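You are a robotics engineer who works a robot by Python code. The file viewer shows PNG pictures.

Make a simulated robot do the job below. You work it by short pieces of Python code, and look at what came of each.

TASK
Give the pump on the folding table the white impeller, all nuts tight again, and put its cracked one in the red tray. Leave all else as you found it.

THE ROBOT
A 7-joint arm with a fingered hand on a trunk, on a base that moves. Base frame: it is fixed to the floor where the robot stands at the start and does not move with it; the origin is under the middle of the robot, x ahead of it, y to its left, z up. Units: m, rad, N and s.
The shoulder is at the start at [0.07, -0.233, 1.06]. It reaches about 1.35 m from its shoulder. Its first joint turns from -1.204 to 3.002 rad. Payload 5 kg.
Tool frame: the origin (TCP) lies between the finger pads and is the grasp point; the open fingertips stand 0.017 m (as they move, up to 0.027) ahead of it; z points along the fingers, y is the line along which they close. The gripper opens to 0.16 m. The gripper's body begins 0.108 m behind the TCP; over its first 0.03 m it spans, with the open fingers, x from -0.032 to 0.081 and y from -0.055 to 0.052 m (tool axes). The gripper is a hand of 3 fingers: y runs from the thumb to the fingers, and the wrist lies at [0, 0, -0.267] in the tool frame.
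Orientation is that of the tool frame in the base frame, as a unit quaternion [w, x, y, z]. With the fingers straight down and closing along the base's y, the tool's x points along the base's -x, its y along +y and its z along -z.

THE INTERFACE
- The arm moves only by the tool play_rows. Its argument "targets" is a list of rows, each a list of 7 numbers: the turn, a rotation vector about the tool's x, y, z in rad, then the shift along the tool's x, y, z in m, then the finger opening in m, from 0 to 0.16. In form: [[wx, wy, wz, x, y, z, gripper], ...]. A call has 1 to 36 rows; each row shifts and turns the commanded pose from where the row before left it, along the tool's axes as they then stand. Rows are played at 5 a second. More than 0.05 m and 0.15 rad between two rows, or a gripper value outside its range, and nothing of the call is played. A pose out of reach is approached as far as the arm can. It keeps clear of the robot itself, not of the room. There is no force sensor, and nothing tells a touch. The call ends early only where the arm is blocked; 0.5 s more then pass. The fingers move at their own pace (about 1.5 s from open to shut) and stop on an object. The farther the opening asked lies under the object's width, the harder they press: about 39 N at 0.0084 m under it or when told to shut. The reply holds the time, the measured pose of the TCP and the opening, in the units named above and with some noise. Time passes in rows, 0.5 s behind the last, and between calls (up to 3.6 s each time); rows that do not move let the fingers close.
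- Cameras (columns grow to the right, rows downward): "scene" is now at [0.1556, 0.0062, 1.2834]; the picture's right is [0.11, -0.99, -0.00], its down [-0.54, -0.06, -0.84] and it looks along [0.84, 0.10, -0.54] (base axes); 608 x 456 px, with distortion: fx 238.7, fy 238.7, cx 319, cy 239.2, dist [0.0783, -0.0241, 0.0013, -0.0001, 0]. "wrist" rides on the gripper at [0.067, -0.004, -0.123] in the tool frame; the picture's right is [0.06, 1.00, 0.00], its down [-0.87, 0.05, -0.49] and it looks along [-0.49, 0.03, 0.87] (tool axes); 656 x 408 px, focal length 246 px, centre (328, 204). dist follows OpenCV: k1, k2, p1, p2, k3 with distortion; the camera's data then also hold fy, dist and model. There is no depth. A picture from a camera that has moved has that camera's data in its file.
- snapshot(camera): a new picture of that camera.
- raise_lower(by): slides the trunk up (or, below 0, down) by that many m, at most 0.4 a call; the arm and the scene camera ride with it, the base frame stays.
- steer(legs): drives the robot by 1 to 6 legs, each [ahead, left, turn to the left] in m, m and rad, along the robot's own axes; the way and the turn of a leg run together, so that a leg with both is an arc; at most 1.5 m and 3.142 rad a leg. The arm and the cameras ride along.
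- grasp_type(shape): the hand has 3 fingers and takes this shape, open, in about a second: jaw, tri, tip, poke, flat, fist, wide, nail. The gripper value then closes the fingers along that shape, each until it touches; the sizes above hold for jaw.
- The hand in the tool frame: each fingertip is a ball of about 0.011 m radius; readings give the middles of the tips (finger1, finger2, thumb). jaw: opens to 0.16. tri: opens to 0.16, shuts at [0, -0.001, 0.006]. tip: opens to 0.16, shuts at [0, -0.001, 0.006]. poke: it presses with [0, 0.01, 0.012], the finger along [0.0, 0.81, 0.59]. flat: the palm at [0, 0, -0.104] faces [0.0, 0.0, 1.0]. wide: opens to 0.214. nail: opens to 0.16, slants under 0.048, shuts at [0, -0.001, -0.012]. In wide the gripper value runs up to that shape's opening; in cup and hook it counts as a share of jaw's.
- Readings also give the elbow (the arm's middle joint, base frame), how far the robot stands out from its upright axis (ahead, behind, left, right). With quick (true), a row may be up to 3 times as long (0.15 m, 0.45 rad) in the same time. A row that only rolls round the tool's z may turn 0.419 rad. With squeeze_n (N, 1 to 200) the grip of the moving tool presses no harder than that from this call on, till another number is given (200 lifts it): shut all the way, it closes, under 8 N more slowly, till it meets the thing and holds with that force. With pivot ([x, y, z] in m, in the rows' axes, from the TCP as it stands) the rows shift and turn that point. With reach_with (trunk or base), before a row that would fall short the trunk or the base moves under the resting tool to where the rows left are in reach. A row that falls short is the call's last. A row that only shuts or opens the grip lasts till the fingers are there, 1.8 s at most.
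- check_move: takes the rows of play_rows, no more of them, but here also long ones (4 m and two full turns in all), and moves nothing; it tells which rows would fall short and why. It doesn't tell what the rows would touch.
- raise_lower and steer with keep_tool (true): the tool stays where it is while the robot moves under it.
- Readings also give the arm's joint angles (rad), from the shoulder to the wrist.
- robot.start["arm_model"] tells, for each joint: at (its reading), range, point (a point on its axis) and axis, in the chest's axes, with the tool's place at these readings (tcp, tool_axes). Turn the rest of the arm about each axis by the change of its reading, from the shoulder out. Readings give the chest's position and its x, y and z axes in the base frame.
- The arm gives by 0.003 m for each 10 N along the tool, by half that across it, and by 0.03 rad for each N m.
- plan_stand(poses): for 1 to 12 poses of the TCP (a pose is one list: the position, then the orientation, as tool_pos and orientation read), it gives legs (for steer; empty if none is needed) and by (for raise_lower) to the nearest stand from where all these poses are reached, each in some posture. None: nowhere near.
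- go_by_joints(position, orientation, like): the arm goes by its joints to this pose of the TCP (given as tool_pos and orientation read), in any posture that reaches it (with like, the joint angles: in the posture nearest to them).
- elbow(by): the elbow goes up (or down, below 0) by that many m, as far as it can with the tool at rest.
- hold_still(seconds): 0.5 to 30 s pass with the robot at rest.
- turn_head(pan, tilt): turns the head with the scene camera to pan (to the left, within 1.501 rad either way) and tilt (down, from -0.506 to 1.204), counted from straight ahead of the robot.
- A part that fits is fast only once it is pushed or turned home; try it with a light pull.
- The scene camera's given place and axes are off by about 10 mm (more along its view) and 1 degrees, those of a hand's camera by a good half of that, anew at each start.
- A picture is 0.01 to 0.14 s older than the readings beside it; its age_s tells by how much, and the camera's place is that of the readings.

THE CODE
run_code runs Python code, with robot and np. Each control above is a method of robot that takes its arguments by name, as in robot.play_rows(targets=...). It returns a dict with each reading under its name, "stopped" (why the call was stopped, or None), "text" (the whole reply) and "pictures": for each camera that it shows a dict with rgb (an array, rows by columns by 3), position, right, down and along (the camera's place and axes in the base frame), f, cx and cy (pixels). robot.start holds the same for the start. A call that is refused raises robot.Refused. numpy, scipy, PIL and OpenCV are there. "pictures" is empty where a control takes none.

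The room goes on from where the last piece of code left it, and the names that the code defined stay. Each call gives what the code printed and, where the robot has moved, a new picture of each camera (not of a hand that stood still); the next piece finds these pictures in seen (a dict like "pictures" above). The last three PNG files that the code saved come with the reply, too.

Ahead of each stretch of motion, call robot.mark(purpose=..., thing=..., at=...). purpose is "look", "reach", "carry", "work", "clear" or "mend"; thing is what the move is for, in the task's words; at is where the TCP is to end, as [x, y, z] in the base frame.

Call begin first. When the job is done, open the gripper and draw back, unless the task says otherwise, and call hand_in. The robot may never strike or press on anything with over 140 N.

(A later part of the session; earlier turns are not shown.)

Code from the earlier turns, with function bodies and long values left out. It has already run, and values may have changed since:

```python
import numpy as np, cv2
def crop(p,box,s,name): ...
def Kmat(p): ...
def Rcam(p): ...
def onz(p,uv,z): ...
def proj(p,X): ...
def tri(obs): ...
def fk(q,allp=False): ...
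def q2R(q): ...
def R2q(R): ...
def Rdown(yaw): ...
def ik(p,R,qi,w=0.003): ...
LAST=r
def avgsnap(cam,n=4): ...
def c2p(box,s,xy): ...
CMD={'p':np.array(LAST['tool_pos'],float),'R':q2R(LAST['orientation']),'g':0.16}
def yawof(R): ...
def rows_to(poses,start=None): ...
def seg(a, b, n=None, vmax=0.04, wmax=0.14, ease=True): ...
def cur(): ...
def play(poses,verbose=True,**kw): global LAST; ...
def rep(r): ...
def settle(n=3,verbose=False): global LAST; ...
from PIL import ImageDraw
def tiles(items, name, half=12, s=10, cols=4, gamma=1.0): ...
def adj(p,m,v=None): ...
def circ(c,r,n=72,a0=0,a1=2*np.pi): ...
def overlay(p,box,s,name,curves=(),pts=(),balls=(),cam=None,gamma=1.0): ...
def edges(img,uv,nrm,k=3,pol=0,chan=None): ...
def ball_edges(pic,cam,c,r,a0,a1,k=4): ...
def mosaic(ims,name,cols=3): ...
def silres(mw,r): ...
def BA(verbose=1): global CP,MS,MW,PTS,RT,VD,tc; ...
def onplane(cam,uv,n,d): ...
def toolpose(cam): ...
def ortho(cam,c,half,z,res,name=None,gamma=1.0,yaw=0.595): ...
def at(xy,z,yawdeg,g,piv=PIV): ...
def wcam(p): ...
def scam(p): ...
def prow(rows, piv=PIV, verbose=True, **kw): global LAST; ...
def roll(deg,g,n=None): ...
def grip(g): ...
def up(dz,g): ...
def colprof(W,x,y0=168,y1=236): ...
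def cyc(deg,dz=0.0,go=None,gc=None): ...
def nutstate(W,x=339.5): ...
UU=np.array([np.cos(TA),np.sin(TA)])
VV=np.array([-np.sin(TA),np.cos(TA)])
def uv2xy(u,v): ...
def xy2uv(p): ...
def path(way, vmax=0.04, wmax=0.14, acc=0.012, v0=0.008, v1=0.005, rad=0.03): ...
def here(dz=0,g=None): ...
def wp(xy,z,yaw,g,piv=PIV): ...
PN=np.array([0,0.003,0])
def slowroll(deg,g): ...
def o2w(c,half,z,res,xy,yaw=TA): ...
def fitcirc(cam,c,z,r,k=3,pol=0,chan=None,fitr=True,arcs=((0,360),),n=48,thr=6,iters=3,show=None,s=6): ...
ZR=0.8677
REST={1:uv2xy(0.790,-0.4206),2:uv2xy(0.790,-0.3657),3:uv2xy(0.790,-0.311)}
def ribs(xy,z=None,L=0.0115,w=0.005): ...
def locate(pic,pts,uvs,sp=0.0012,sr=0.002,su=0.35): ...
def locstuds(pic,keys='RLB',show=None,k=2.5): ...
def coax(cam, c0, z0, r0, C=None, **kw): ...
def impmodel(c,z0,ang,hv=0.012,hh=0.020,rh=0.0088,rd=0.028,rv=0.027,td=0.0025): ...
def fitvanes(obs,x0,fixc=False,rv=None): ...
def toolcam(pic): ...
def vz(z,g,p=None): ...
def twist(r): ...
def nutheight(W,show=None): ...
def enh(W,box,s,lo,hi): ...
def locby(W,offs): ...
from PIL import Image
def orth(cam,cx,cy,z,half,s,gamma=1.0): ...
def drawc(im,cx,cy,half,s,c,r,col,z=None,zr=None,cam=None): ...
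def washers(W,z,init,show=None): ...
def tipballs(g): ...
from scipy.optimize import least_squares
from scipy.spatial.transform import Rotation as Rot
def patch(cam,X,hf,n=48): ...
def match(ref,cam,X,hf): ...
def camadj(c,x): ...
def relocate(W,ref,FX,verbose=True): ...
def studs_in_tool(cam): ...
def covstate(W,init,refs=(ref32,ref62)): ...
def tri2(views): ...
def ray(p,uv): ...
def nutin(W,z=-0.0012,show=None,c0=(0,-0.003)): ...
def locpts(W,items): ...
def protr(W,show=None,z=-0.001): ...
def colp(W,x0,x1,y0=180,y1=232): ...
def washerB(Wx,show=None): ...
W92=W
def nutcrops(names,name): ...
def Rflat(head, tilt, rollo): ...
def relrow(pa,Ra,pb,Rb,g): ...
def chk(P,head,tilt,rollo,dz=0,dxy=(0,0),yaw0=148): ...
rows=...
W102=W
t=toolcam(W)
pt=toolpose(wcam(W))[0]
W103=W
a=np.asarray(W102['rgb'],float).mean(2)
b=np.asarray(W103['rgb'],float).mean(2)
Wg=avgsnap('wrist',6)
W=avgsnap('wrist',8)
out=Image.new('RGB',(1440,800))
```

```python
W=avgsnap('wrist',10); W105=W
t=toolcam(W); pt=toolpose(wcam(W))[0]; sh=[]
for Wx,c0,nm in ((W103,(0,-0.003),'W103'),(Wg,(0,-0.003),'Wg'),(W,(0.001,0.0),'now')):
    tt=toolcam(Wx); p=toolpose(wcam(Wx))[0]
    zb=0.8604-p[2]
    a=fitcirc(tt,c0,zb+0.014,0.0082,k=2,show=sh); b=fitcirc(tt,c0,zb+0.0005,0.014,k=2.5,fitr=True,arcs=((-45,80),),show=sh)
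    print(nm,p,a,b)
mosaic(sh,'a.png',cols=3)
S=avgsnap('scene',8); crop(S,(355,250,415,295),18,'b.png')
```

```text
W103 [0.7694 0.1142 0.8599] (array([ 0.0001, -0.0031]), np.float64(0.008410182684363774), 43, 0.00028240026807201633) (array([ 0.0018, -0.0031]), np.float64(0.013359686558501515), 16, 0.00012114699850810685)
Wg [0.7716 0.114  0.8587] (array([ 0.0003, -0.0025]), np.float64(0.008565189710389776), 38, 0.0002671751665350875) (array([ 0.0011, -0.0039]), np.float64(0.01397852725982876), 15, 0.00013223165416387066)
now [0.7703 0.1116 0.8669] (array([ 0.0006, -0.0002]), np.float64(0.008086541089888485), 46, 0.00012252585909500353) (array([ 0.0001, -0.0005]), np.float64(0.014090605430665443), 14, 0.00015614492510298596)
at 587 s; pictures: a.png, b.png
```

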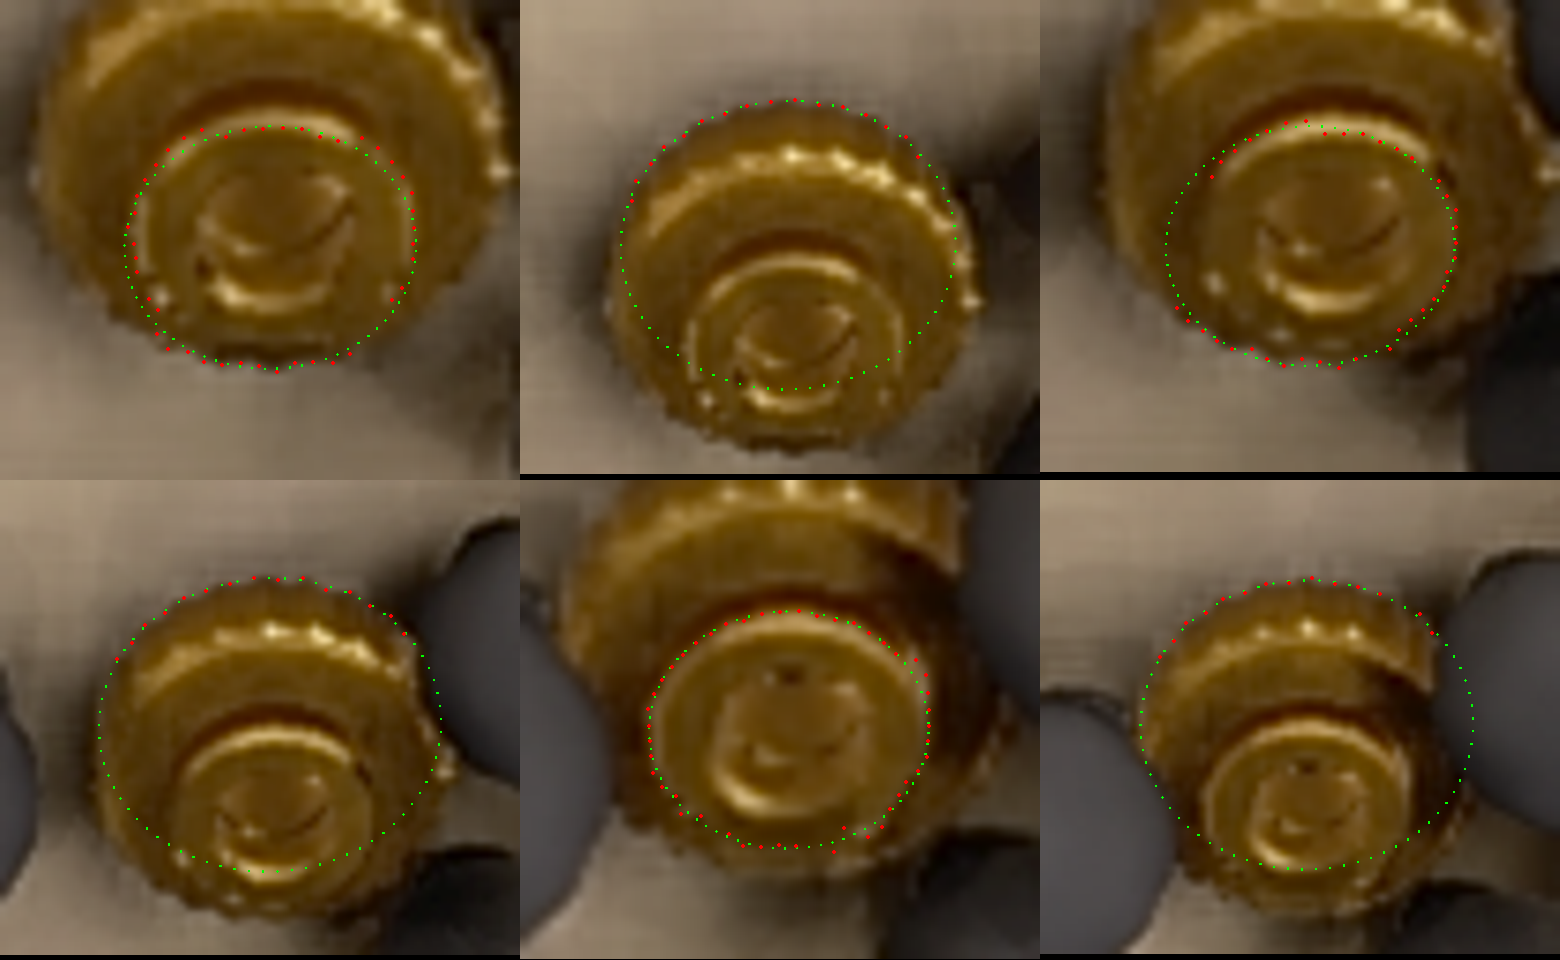

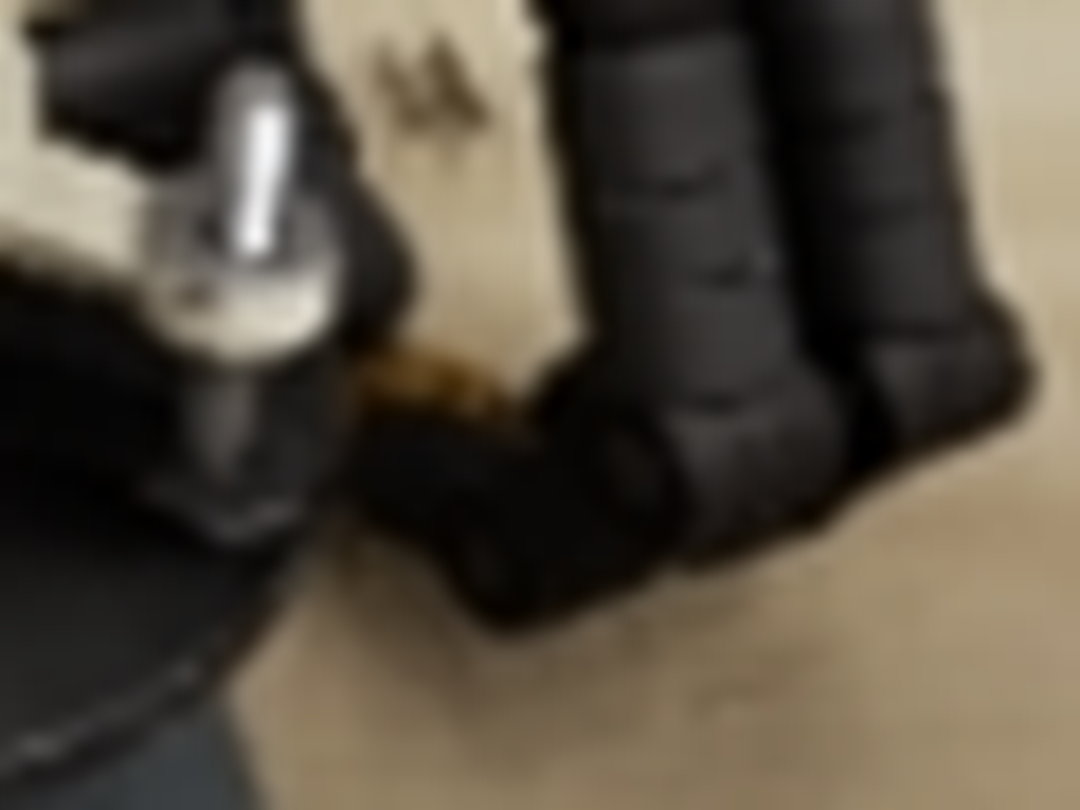

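```python
r=prow([[0,0,0,0,0,-0.003,0.0],[0,0,0,0,0,-0.003,0.0]],piv=PN,squeeze_n=5)
W=avgsnap('wrist',8); W106=W
def pair(Ws,box,s,name,gamma=0.7):
    w=(box[2]-box[0])*s; h=(box[3]-box[1])*s
    out=Image.new('RGB',(w*len(Ws),h))
    for i,Wx in enumerate(Ws):
        out.paste(Image.fromarray((255*(np.clip(np.asarray(Wx['rgb'],float),0,255)/255)**gamma).astype(np.uint8)[box[1]:box[3],box[0]:box[2]]).resize((w,h),Image.BICUBIC),(w*i,0))
    out.save(name)
pair([W105,W106],(293,165,383,265),8,'a.png')
print(fitcirc(toolcam(W),(0.0006,0),0.0075,0.0082,k=2))
```

```text
t 587.4 pos [0.7703, 0.11, 0.8717] yaw 148.0 err mm [ 0.7 -2.8 -2.1] rot mrad [-3. -3. -1.] w 0.0151 q [2.353, 0.635, -2.203, 2.159, -1.14, 0.433, -0.564] tips [[0.0155, 0.0173, -0.0111], [-0.0151, 0.016, -0.0123], [-0.0002, -0.0216, -0.0133]]
(array([ 0.0007, -0.0003]), np.float64(0.008202080992385456), 45, 0.00013502996641345105)
at 587 s; pictures: scene, wrist, a.png
```

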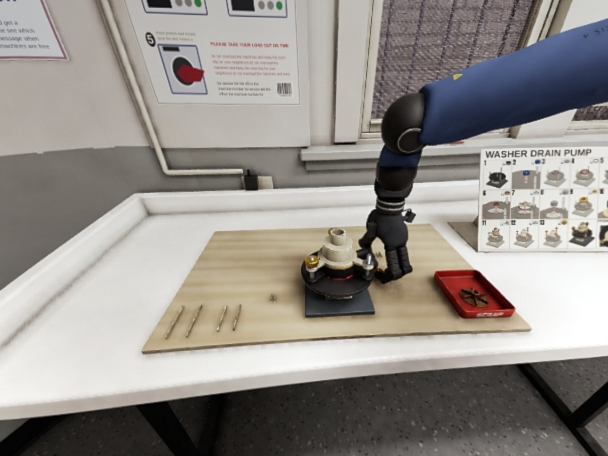

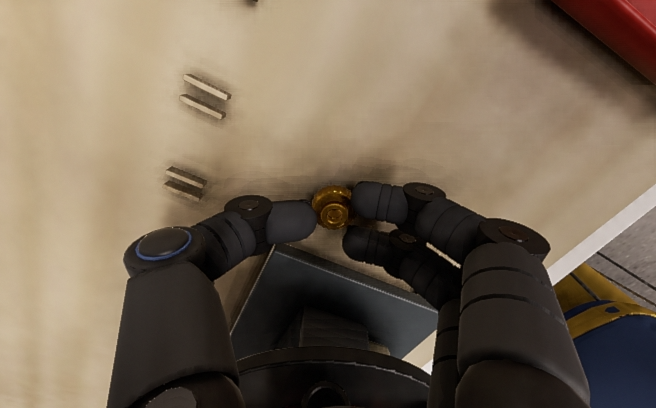

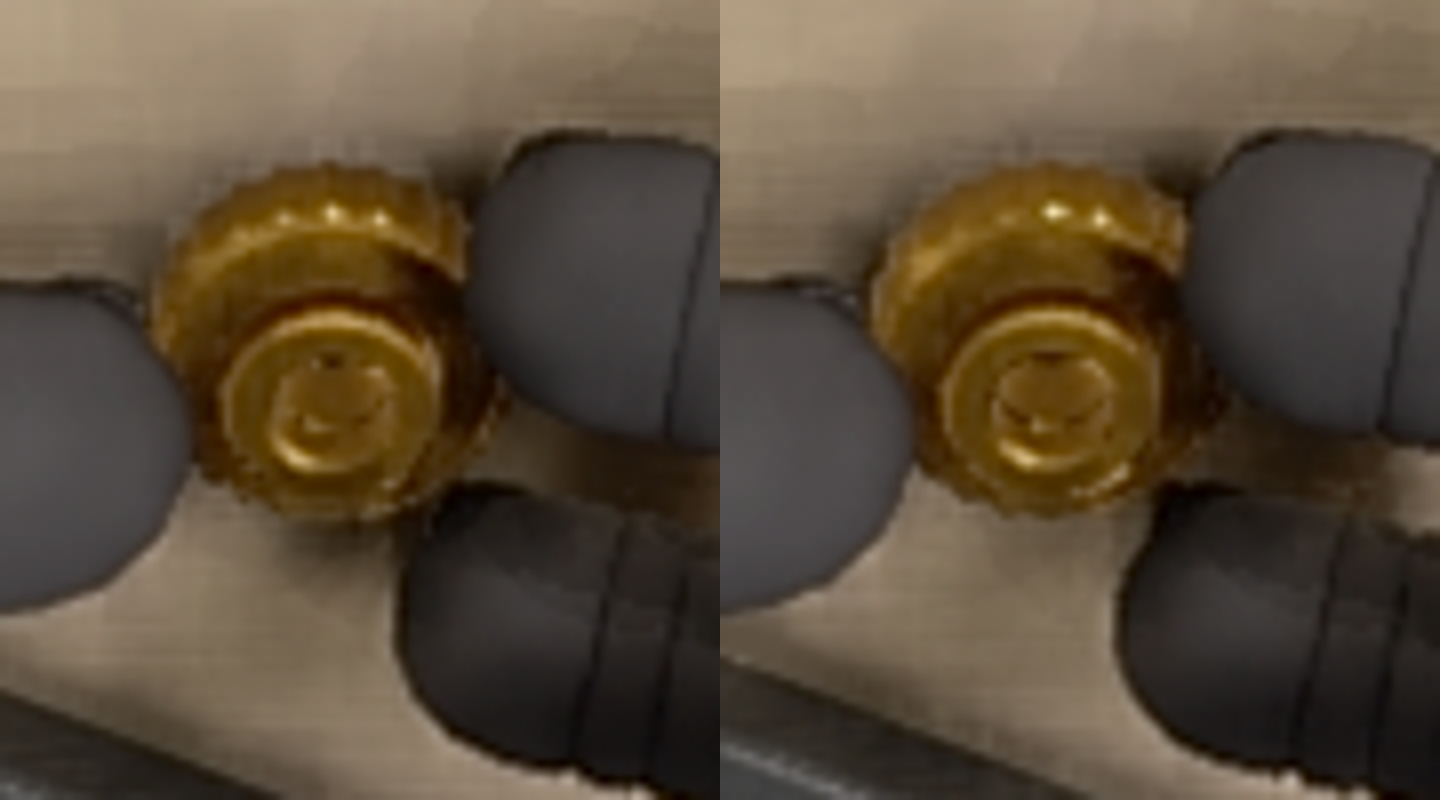

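```python
p0_,R0_,_=cur()
def chk2(P,head,tilt,rollo,off=(0,0,0),full=False):
    off=np.array(off,float)
    poses=[(p0_+[0.01,-0.01,0.03]+off,R0_),(np.r_[P,0.91]+off,Rflat(head,0,rollo)),(np.r_[P,0.91]+off,Rflat(head,30,rollo)),(np.r_[P,0.90]+off,Rflat(head,55,rollo)),(np.r_[P,0.883]+off,Rflat(head,tilt,rollo))]
    rows=[];pa,Ra=p0_,R0_
    for pb,Rb in poses:
        rows.append(relrow(pa,Ra,pb,Rb,0.0)); pa,Ra=pb,Rb
    tx=robot.check_move(targets=rows)['text']
    return tx if full else tx.split('\n')[0][:175].replace('would fall short: ','').replace('(1 is at the shoulder)','')
for head in (4,20,34,50,65,80,95,110):
    print(head,chk2(REST[2],head,78,-7))
print(chk2(REST[2],34,78,-7,full=True))
for dz in (0.05,0.1,0.15):
    for head in (34,50,65):
        print('trunk lower',dz,head,chk2(REST[2],head,78,-7,off=(0,0,dz)))
for du in (0.05,0.1,0.15):
    for head in (34,50,65):
        print('base back',du,head,chk2(REST[2],head,78,-7,off=(du*UU[0],du*UU[1],0)))
```

```text
4 row 5 (row 5: joint 3, 5 at its end ; short by 0.008 m and 0.175 rad; the last pose is in reach with the trunk moved by 0.1 m; with rea
20 row 5 (row 5: joint 3, 4, 5 at its end ; short by 0.008 m and 0.192 rad; another posture of the arm reaches the last pose; with reach_w
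34 row 5 (row 5: joint 3, 4 at its end ; short by 0.008 m and 0.209 rad; the last pose is in reach with the trunk moved by 0.05 m; with re
50 row 5 (row 5: joint 4, 7 at its end ; short by 0.006 m and 0.122 rad; another posture of the arm reaches the last pose; with reach_with
65 row 5 (row 5: joint 3, 7 at its end ; short by 0.011 m and 0.227 rad; another posture of the arm reaches the last pose; with reach_with
80 row 5 (row 5: joint 3, 7 at its end ; short by 0.018 m and 0.401 rad; another posture of the arm reaches the last pose; with reach_with
95 row 3, 4, 5 (row 3: joint 3, 7 at its end ; short by 0.001 m and 0.14 rad; another posture of the arm reaches the last pose; with reach
110 row 2, 3, 4, 5 (row 2: joint 3, 7 at its end ; short by 0.009 m and 0.262 rad; another posture of the arm reaches the last pose; with r
would fall short: row 5 (row 5: joint 3, 4 at its end (1 is at the shoulder); short by 0.008 m and 0.209 rad; the last pose is in reach with the trunk moved by 0.05 m; with reach_with the robot looks for a place from which the rows are in reach)
fingertips at the last pose, as now bent (base frame): [[0.862, 0.123, 0.902], [0.857, 0.117, 0.873], [0.836, 0.151, 0.883]]
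trunk lower 0.05 34 row 5 (row 5: joint 4 at its end ; short by 0.011 m and 0.262 rad; the last pose is in reach with the trunk moved by 0.1 m; with reach_
trunk lower 0.05 50 row 5 (row 5: joint 4 at its end ; short by 0.003 m and 0.07 rad; the last pose is in reach with the trunk moved by 0.05 m; with reach_
trunk lower 0.05 65 row 5 (row 5: joint 3, 7 at its end ; short by 0.007 m and 0.14 rad; another posture of the arm reaches the last pose; with reach_with 
trunk lower 0.1 34 row 5 (row 5: joint 4 at its end ; short by 0.01 m and 0.244 rad; the last pose is in reach with the trunk moved by -0.15 m; with reach
trunk lower 0.1 50 row 5 (row 5: joint 4 at its end ; short by 0.005 m and 0.122 rad; the last pose is in reach with the trunk moved by -0.1 m; with reach
trunk lower 0.1 65 row 5 (row 5: joint 3, 7 at its end ; short by 0.003 m and 0.07 rad; the last pose is in reach with the trunk moved by -0.05 m; with re
trunk lower 0.15 34 row 5 (row 5: joint 4 at its end ; short by 0.008 m and 0.192 rad; the last pose is in reach with the trunk moved by -0.1 m; with reach
trunk lower 0.15 50 row 5 (row 5: joint 3, 4 at its end ; short by 0.004 m and 0.07 rad; the last pose is in reach with the trunk moved by -0.05 m; with re
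trunk lower 0.15 65 every row is in reach
base back 0.05 34 every row is in reach
base back 0.05 50 row 5 (row 5: joint 7 at its end ; short by 0.005 m and 0.105 rad; another posture of the arm reaches the last pose; with reach_with th
base back 0.05 65 row 5 (row 5: joint 3, 7 at its end ; short by 0.009 m and 0.209 rad; another posture of the arm reaches the last pose; with reach_with
base back 0.1 34 every row is in reach
base back 0.1 50 row 5 (row 5: joint 3, 7 at its end ; short by 0.003 m and 0.07 rad; another posture of the arm reaches the last pose; with reach_with 
base back 0.1 65 row 5 (row 5: joint 3, 7 at its end ; short by 0.008 m and 0.175 rad; another posture of the arm reaches the last pose; with reach_with
base back 0.15 34 every row is in reach
base back 0.15 50 every row is in reach
base back 0.15 65 row 5 (row 5: joint 3, 7 at its end ; short by 0.007 m and 0.14 rad; another posture of the arm reaches the last pose; with reach_with
at 587 s; pictures: scene, wrist
```

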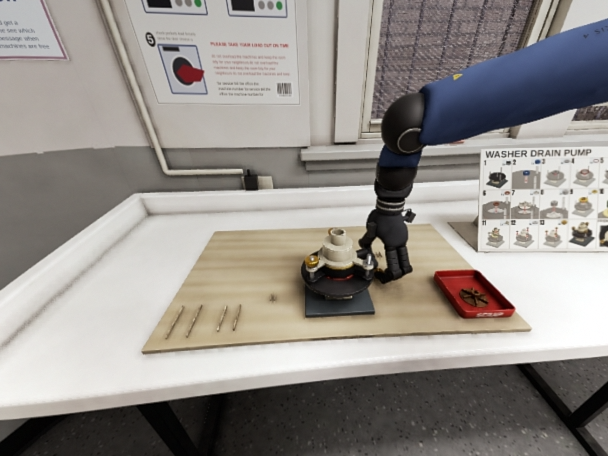

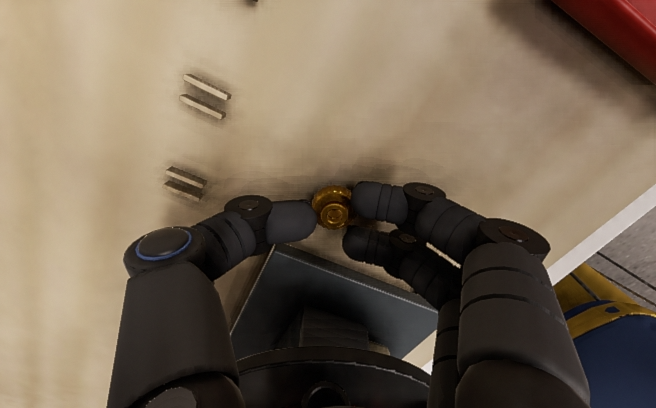

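```python
UU2=np.array(UU[:2]);VV2=np.array(VV[:2])
for du,dv in ((0.04,0),(0.07,0),(0.1,0),(0.13,0),(0.05,-0.05),(0.07,-0.07),(0.07,-0.14),(0.1,-0.05),(0.1,0.05)):
    o=np.r_[du*UU2+dv*VV2,0]
    print(du,dv,[(head,tilt,'ok' if 'every' in (tx:=chk2(REST[2],head,tilt,-7,off=o)) else tx[13:45]+tx[tx.find('and'):tx.find('rad')]) for head,tilt in ((42,78),(42,83))])
```

```text
0.04 0 [(42, 78, ' joint 7 at its end ; short by 0and 0.07 '), (42, 83, ' joint 3, 7 at its end ; short band 0.14 ')]
0.07 0 [(42, 78, ' joint 7 at its end ; short by 0and 0.052 '), (42, 83, ' joint 3, 7 at its end ; short band 0.122 ')]
0.1 0 [(42, 78, 'ok'), (42, 83, ' joint 3, 7 at its end ; short band 0.105 ')]
0.13 0 [(42, 78, 'ok'), (42, 83, ' joint 3, 7 at its end ; short band 0.087 ')]
0.05 -0.05 [(42, 78, ' joint 7 at its end ; short by 0and 0.087 '), (42, 83, ' joint 3, 7 at its end ; short band 0.157 ')]
0.07 -0.07 [(42, 78, ' joint 7 at its end ; short by 0and 0.087 '), (42, 83, ' joint 3, 7 at its end ; short band 0.157 ')]
0.07 -0.14 [(42, 78, ' joint 7 at its end ; short by 0and 0.122 '), (42, 83, ' joint 3, 7 at its end ; short band 0.192 ')]
0.1 -0.05 [(42, 78, ' joint 3, 7 at its end ; short band 0.052 '), (42, 83, ' joint 3, 7 at its end ; short band 0.14 ')]
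0.1 0.05 [(42, 78, 'ok'), (42, 83, ' joint 3, 7 at its end ; short band 0.07 ')]
at 587 s; pictures: scene, wrist
```

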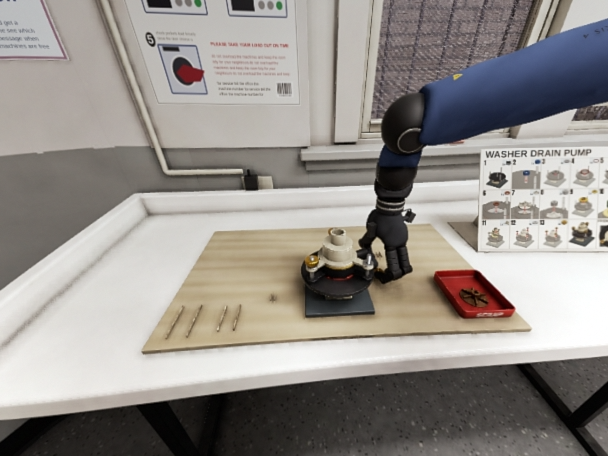

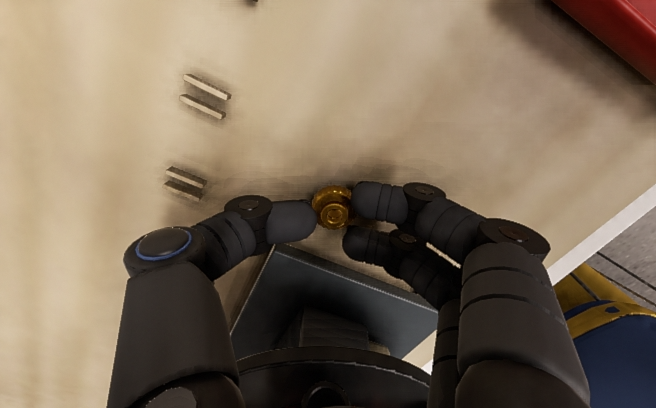

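```python
AM=robot.start['arm_model']
qa=np.array(AM['at']); RG=np.array(AM['range']); JP=np.array(AM['point']); JA=np.array(AM['axis']); JA=JA/np.linalg.norm(JA,axis=1)[:,None]
Cp=np.array(LAST['chest position']); CR=np.array(LAST['chest axes']).T
def fk(q,pts=False):
    R=np.eye(3); p=np.zeros(3); out=[]
    for i in range(7):
        out.append(Cp+CR@(R@JP[i]+p))
        Ri=Rot.from_rotvec(JA[i]*(q[i]-qa[i])).as_matrix()
        p=p+R@(JP[i]-Ri@JP[i]); R=R@Ri
    tp=Cp+CR@(R@np.array(AM['tcp'])+p); TR=CR@R@np.array(AM['tool_axes']).T
    return (tp,TR,np.array(out)) if pts else (tp,TR)
qn=np.array(LAST['joint angles']); tp,TR,J=fk(qn,True); print(tp,LAST['tool_pos'],J[3],LAST['elbow']); print(np.round(TR,3)); print(J)
def ik(p,R,q0,w=0.02,qref=None):
    qref=q0 if qref is None else qref
    def f(q):
        a,B=fk(q); return np.r_[(a-p)*20,Rot.from_matrix(B@R.T).as_rotvec()*5,w*(q-qref)*np.array([1,1,1,0.3,0.2,0.2,0.1])]
    s=least_squares(f,np.clip(q0,RG[:,0]+0.021,RG[:,1]-0.021),bounds=(RG[:,0]+0.02,RG[:,1]-0.02))
    return s.x,np.linalg.norm(s.fun[:6])
for head in (34,42,50):
  for tilt in (78,83):
    q,e=ik(np.r_[REST[2],0.883],Rflat(head,tilt,-7),np.array([2.35,0.63,-2.2,2.3,0.7,-1.3,0]))
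    J=fk(q,True)[2]
    print(head,tilt,np.round(q,2),round(e,4),'elbow uv',np.round(xy2uv(J[3][:2]),2),round(J[3][2],2),'wrist',np.round(xy2uv(J[5][:2]),2),round(J[5][2],2))
```

```text
[0.7662 0.1153 0.8753] [0.7703, 0.11, 0.8717] [ 0.7943 -0.2949  1.3739] [0.7913, -0.2992, 1.3718]
[[ 0.847 -0.531  0.009]
 [-0.531 -0.847 -0.003]
 [ 0.009 -0.003 -1.   ]]
[[ 0.2825 -0.1634  1.0583]
 [ 0.3319 -0.2361  1.0583]
 [ 0.4677 -0.2646  1.1539]
 [ 0.7943 -0.2949  1.3739]
 [ 0.7272  0.0992  1.2272]
 [ 0.7636  0.1161  1.142 ]
 [ 0.7641  0.1159  1.087 ]]
34 78 [ 0.52  0.63 -0.87  2.49  1.45 -1.23  1.  ] 0.2478 elbow uv [ 0.4  -0.69] 0.66 wrist [ 0.54 -0.36] 0.93
34 83 [ 0.65  0.79 -1.15  2.49  1.45 -1.09  1.26] 0.1679 elbow uv [ 0.41 -0.76] 0.73 wrist [ 0.53 -0.36] 0.91
42 78 [ 1.67  1.11 -2.19  2.49  0.74 -1.13  2.54] 0.193 elbow uv [ 0.42 -0.87] 1.06 wrist [ 0.54 -0.4 ] 0.93
42 83 [ 1.57  1.02 -2.26  2.49  1.27 -1.04  2.09] 0.1172 elbow uv [ 0.46 -0.84] 1.04 wrist [ 0.53 -0.4 ] 0.91
50 78 [ 2.01  1.12 -2.55  2.49  0.59 -0.93  2.77] 0.0 elbow uv [ 0.4  -0.88] 1.14 wrist [ 0.54 -0.44] 0.94
50 83 [ 1.88  1.08 -2.55  2.48  0.93 -0.88  2.49] 0.0 elbow uv [ 0.42 -0.87] 1.12 wrist [ 0.54 -0.44] 0.92
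at 587 s; pictures: none, as the robot has not moved
```

```python
for du,dz in ((0.15,0),(0.2,0),(0.25,0),(0.12,0.08),(0.15,0.1),(0.2,0.1),(0.15,0.15)):
    o=np.r_[du*UU2,dz]
    res=[(tilt,'ok' if 'every' in (tx:=chk2(REST[2],42,tilt,-7,off=o)) else tx[13:30]+tx[tx.find('and'):tx.find('rad')]) for tilt in (80,86)]
    q,e=ik(np.r_[REST[2],0.883]+o,Rflat(42,80,-7),np.array([2.3,0.7,-2.4,2.2,-1.4,1.2,-2.9]),qref=qn)
    J=fk(q,True)[2]-o
    print(du,dz,res,np.round(q,2),round(e,3),'elbow',np.round(xy2uv(J[3][:2]),2),round(J[3][2],2),'j5',np.round(xy2uv(J[4][:2]),2),round(J[4][2],2))
```

```text
0.15 0 [(80, 'ok'), (86, ' joint 3, 7 at itand 0.122 ')] [ 2.09  0.83 -2.55  2.21  0.32 -1.04 -2.98] 0.133 elbow [ 0.35 -0.78] 1.23 j5 [ 0.5  -0.48] 0.97
0.2 0 [(80, 'ok'), (86, ' joint 3, 7 at itand 0.07 ')] [ 2.04  0.81 -2.5   2.1   0.32 -0.98 -2.98] 0.0 elbow [ 0.32 -0.77] 1.21 j5 [ 0.49 -0.48] 0.96
0.25 0 [(80, 'ok'), (86, 'ok')] [ 2.03  0.77 -2.47  1.99  0.25 -0.92 -2.89] 0.0 elbow [ 0.28 -0.75] 1.22 j5 [ 0.49 -0.48] 0.97
0.12 0.08 [(80, 'ok'), (86, ' joint 3, 7 at itand 0.052 ')] [ 2.21  0.93 -2.44  2.3   0.03 -1.04 -2.84] 0.0 elbow [ 0.33 -0.82] 1.17 j5 [ 0.5  -0.48] 0.97
0.15 0.1 [(80, 'ok'), (86, 'ok')] [ 2.23  0.9  -2.41  2.24 -0.07 -0.98 -2.74] 0.0 elbow [ 0.3  -0.81] 1.16 j5 [ 0.5  -0.47] 0.98
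0.2 0.1 [(80, 'ok'), (86, 'ok')] [ 2.2   0.85 -2.4   2.13 -0.06 -0.92 -2.72] 0.0 elbow [ 0.27 -0.79] 1.17 j5 [ 0.49 -0.47] 0.98
0.15 0.15 [(80, 'ok'), (86, 'ok')] [ 2.3   0.91 -2.35  2.24 -0.28 -0.93 -2.58] 0.0 elbow [ 0.28 -0.81] 1.13 j5 [ 0.49 -0.47] 0.99
at 587 s; pictures: scene, wrist
```

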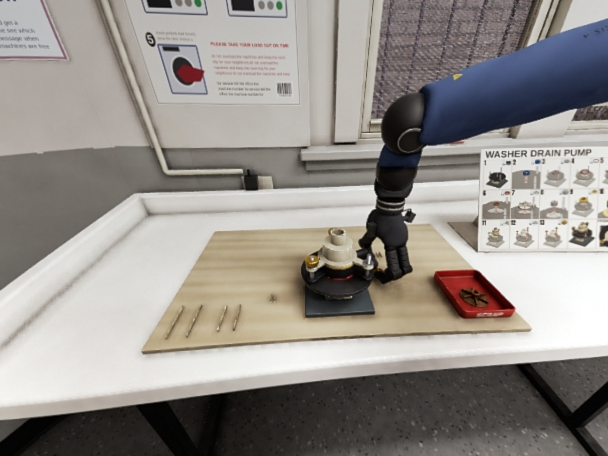

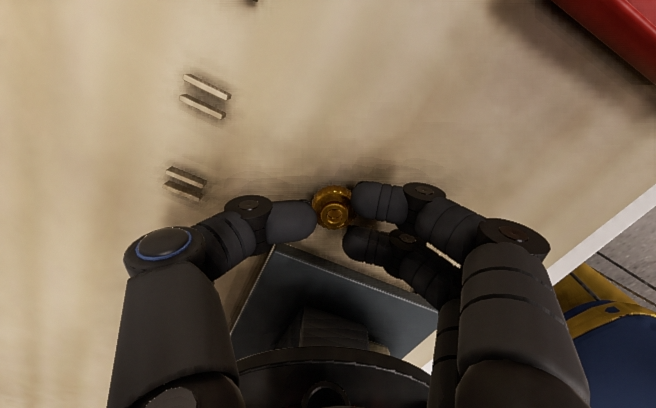

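```python
C_=np.array([0.1425,-0.0841]); Cn=C_-0.16*UU2
ims=[]
for nm in ('W98','W92','W95','W79'):
    Wx=globals()[nm]; c=wcam(Wx)
    im=Image.fromarray((255*(np.clip(np.asarray(Wx['rgb'],float),0,255)/255)**0.8).astype(np.uint8)).resize((984,612),Image.BICUBIC); d=ImageDraw.Draw(im)
    for cc,r_,z,col in ((C_,0.29,0.0,(255,0,0)),(Cn,0.29,0.0,(0,255,0)),(uv2xy(0.3,-0.8),0.1,0.0,(0,255,255))):
        X=circ(np.r_[cc,z],r_); ok=((X-np.array(c['position']))@np.array(c['along']))>0.05
        for u in proj(c,X[ok])*1.5: d.ellipse((u[0]-1.5,u[1]-1.5,u[0]+1.5,u[1]+1.5),fill=col)
    ims.append(im)
out=Image.new('RGB',(1968,1224))
for i,im in enumerate(ims): out.paste(im,((i%2)*984,(i//2)*612))
out.save('a.png')
Image.fromarray(robot.start['pictures']['scene']['rgb']).resize((1216,912),Image.BICUBIC).save('b.png')
```

```text
at 587 s; pictures: a.png, b.png
```

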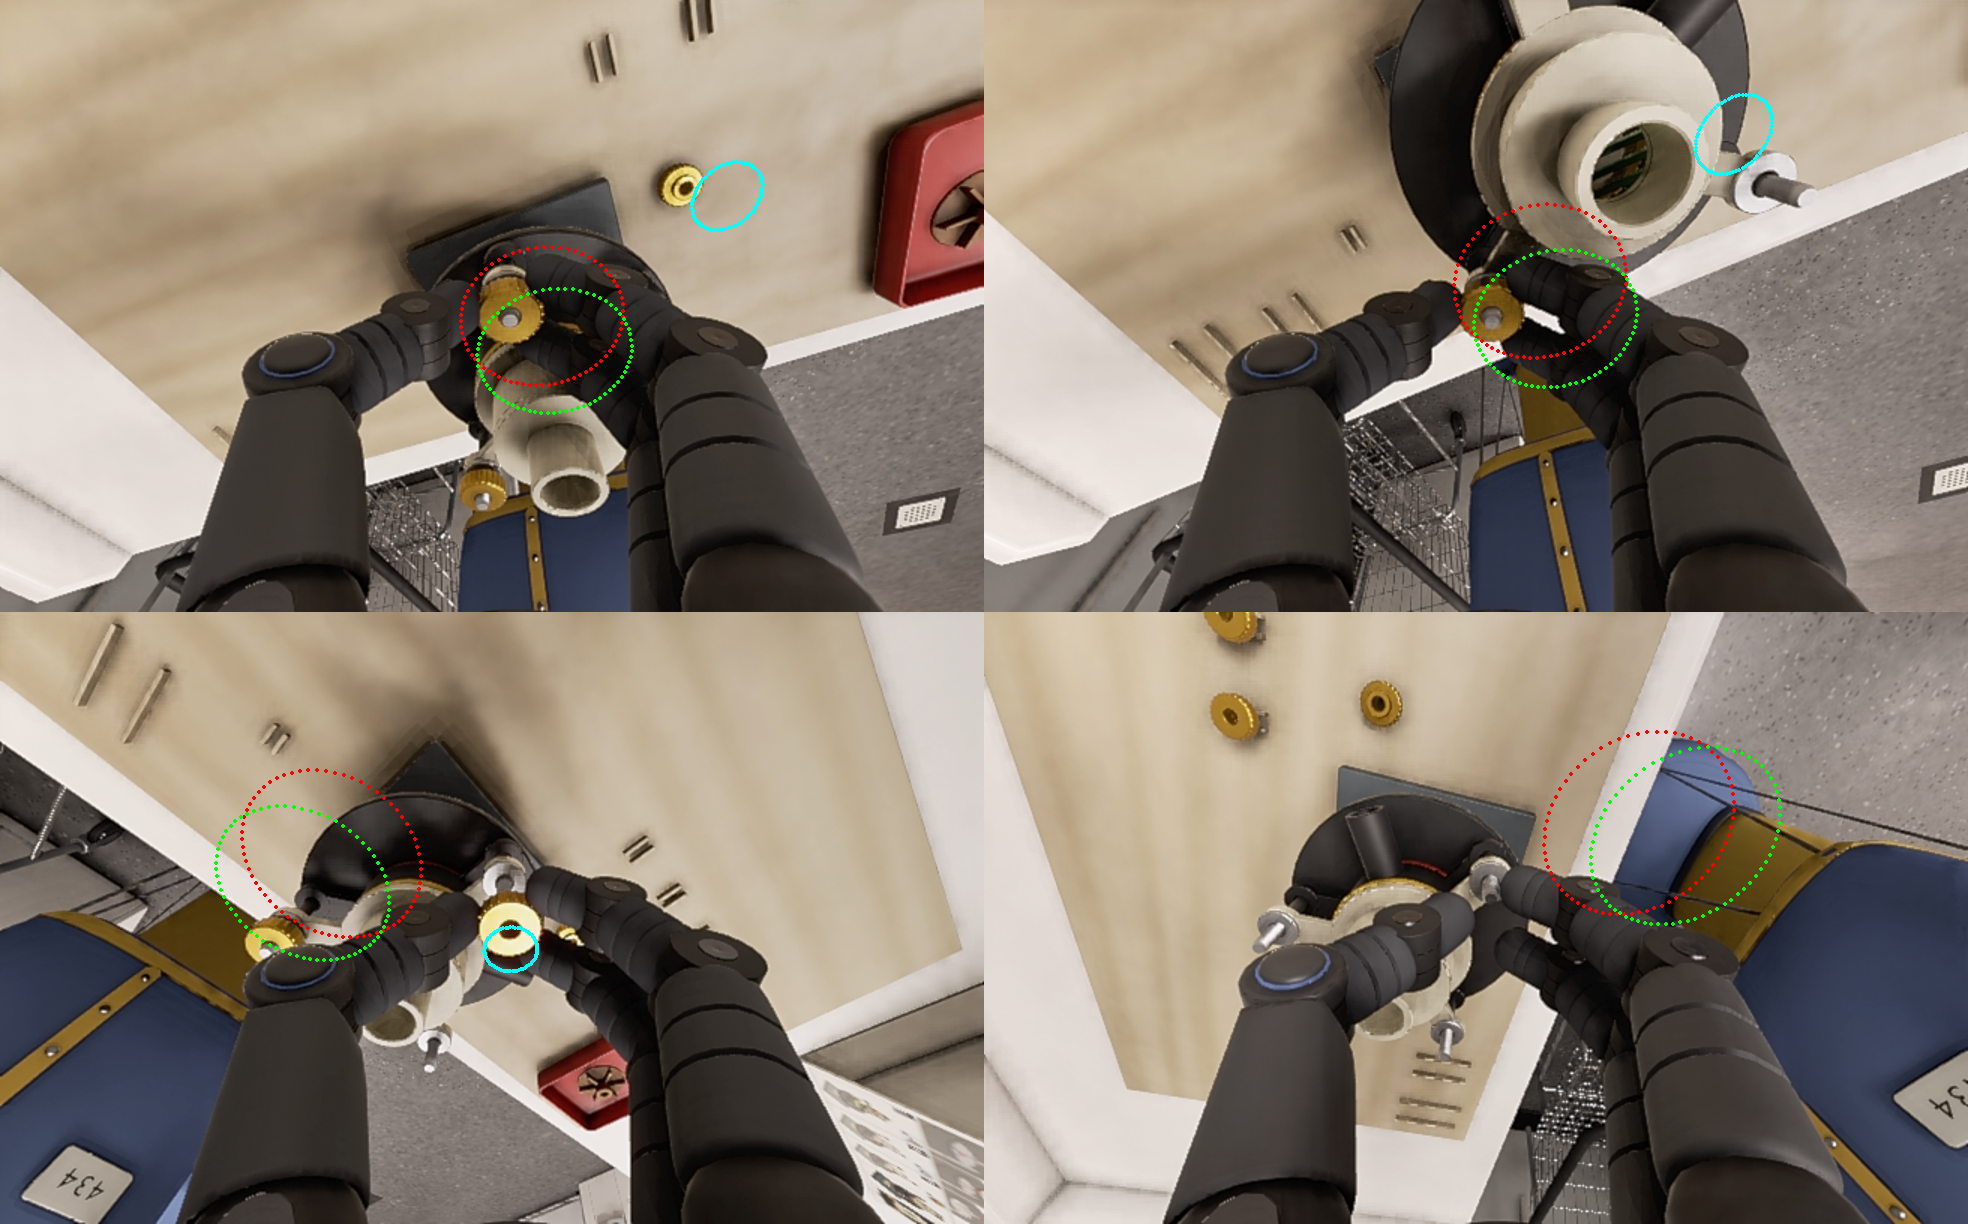

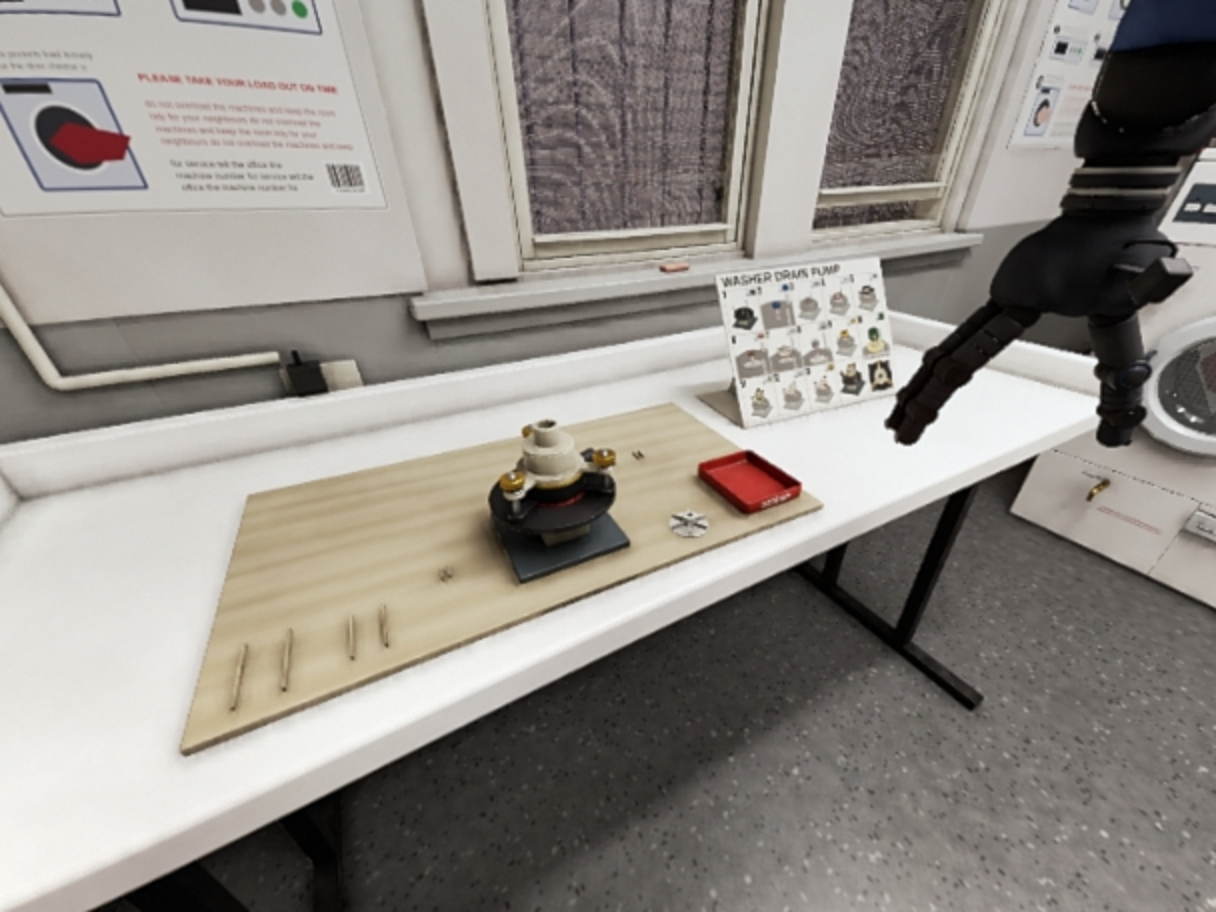

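```python
c=wcam(W92); X=np.ravel(onz(c,((1460-984)/1.5,425/1.5),0.05)); print('cart wheel',X,xy2uv(X[:2]),'robot',xy2uv(C_))
cam=wcam(W103); 
ribuv={'a_far':(176,75),'a_near':(221,98),'b_far':(172,97.5),'b_near':(215,119)}
for k,uv in ribuv.items(): print(k,xy2uv(np.ravel(onz(cam,uv,ZR))[:2]))
PA=np.array(uv2xy(0.775,-0.375))
robot.mark(purpose='mend',thing='fallen brass cover nut',at=[float(REST[2][0]),float(REST[2][1]),0.883])
h=here()
way=[(h[0],148,0.0),(np.r_[h[0][:2]+[0.004,-0.004],0.890],149,0.0),(np.r_[uv2xy(0.735,-0.375),0.892],160,0.0),(np.r_[PA,0.895],229,0.0)]
P=path(way,vmax=0.03,acc=0.008,v0=0.005,v1=0.006,rad=0.02)
print(np.array([np.r_[xy2uv(p[0][:2]),p[0][2],np.degrees(np.arctan2(-p[1][1,0],-p[1][0,0]))%360] for p in P]))
r=play(P,squeeze_n=5)
W=avgsnap('wrist',6); W107=W
pair([W106,W107],(293,165,383,265),8,'a.png')
```

```text
cart wheel [-0.4905  0.0948  0.05  ] [-0.353   0.3534] robot [ 0.0709 -0.1495]
a_far [ 0.798  -0.3701]
a_near [ 0.7777 -0.37  ]
b_far [ 0.7979 -0.3598]
b_near [ 0.7777 -0.3595]
[[  0.7009  -0.3395   0.8785 148.2886]
 [  0.7046  -0.3458   0.8884 149.9028]
 [  0.7193  -0.3601   0.8911 154.8062]
 [  0.7355  -0.3741   0.8921 162.265 ]
 [  0.7409  -0.375    0.8924 170.2096]
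 [  0.7455  -0.375    0.8928 178.1543]
 [  0.7501  -0.375    0.8931 186.0989]
 [  0.7547  -0.375    0.8935 194.0436]
 [  0.7593  -0.375    0.8938 201.9882]
 [  0.7639  -0.375    0.8942 209.9329]
 [  0.7686  -0.375    0.8945 217.8775]
 [  0.7719  -0.375    0.8948 223.7036]
 [  0.7741  -0.375    0.8949 227.4111]
 [  0.775   -0.375    0.895  229.    ]]
t 590.5 pos [0.8521, 0.1248, 0.895] yaw -131.2 err mm [0.1 1.  0. ] rot mrad [ 3. -3. -4.] w 0.0147 q [2.34, 0.634, -2.234, 1.976, -1.192, 0.48, -2.166] tips [[0.0155, 0.0173, -0.0111], [-0.0151, 0.016, -0.0123], [-0.0002, -0.0216, -0.0133]]
at 591 s; pictures: scene, wrist, a.png
```

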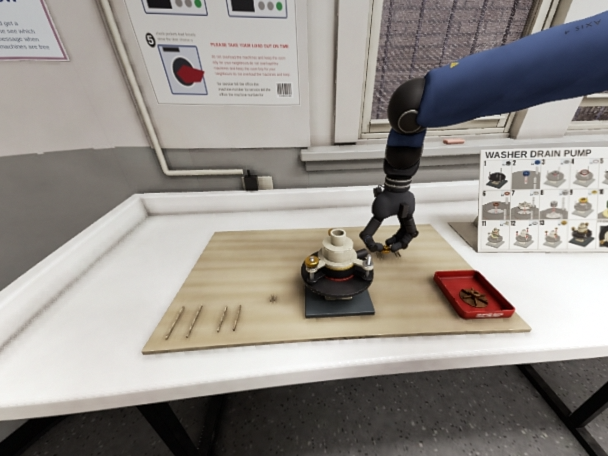

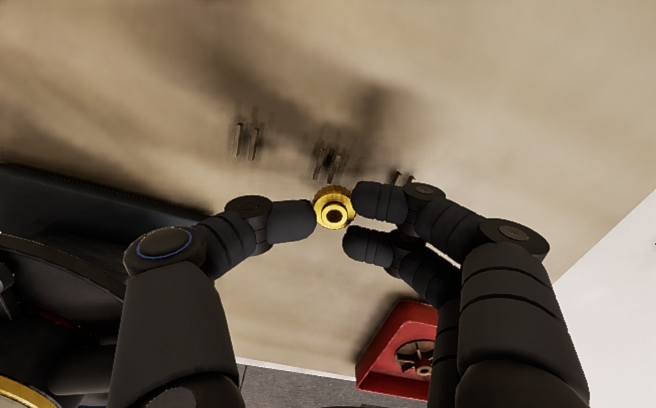

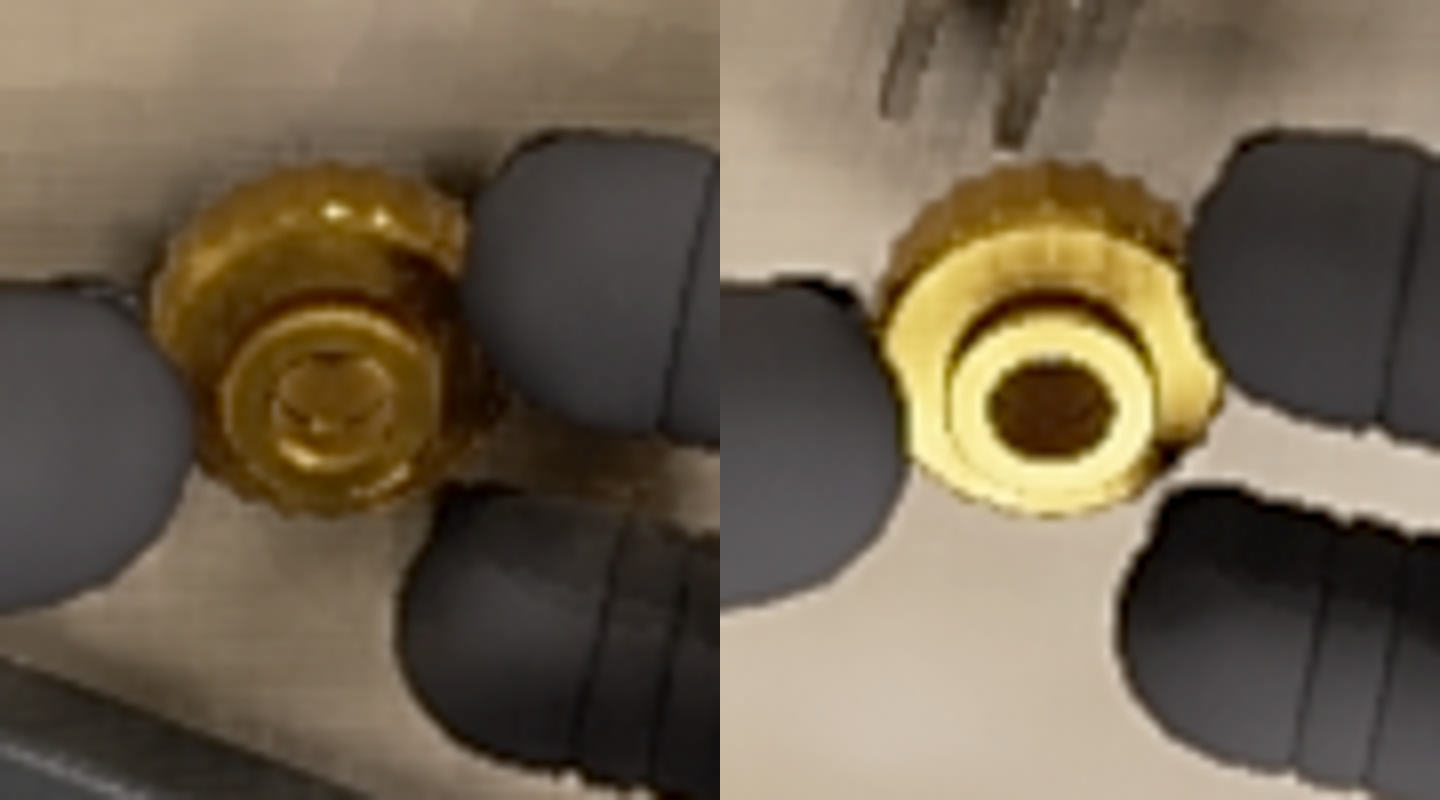

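```python
r=robot.steer(legs=[[-0.17,-0.04,0.0]],keep_tool=True); print(r['text'])
if not r['stopped']:
    r=robot.raise_lower(by=-0.09,keep_tool=True); print(r['text'])
LAST=r
W=avgsnap('wrist',6); W108=W
pair([W107,W108],(220,110,420,265),4,'a.png')
```

```text
t: 594.7
tool_pos: [0.8509, 0.1253, 0.8947]
orientation: [0.0, 0.911, 0.413, 0.001]
gripper_width: 0.0146
shape: nail
fingertips: [[0.0155, 0.0173, -0.0111], [-0.0151, 0.016, -0.0123], [-0.0002, -0.0216, -0.0133]]
joint angles: [2.204, 0.398, -2.272, 1.501, -1.189, 0.595, -2.381]
elbow: [0.6851, -0.2762, 1.3518]
trunk travel left (down, up): [-0.449, 0.491]
robot x, y, heading: [0.0231, -0.2136, 0.603]
stands out: [0.962, 0.28, 0.28, 0.529]
chest position: [0.0298, -0.2138, 1.0585]
chest axes: [[0.8254, 0.5645, -0.0053], [-0.5645, 0.8254, 0.0032], [0.0062, 0.0004, 1.0]]
head pan, tilt: [-0.059, 0.569]
t: 596.7
tool_pos: [0.8516, 0.1247, 0.8958]
orientation: [0.0, 0.911, 0.413, 0.002]
gripper_width: 0.0145
shape: nail
fingertips: [[0.0155, 0.0173, -0.0111], [-0.0151, 0.016, -0.0123], [-0.0002, -0.0216, -0.0133]]
joint angles: [2.293, 0.365, -2.279, 1.433, -1.271, 0.705, -2.459]
elbow: [0.6543, -0.277, 1.3064]
trunk travel left (down, up): [-0.359, 0.581]
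robot x, y, heading: [0.0232, -0.2135, 0.603]
stands out: [0.961, 0.28, 0.28, 0.511]
chest position: [0.0292, -0.2136, 0.9714]
chest axes: [[0.8254, 0.5645, -0.0049], [-0.5645, 0.8254, 0.0031], [0.0058, 0.0002, 1.0]]
head pan, tilt: [-0.059, 0.569]
at 597 s; pictures: scene, wrist, a.png
```

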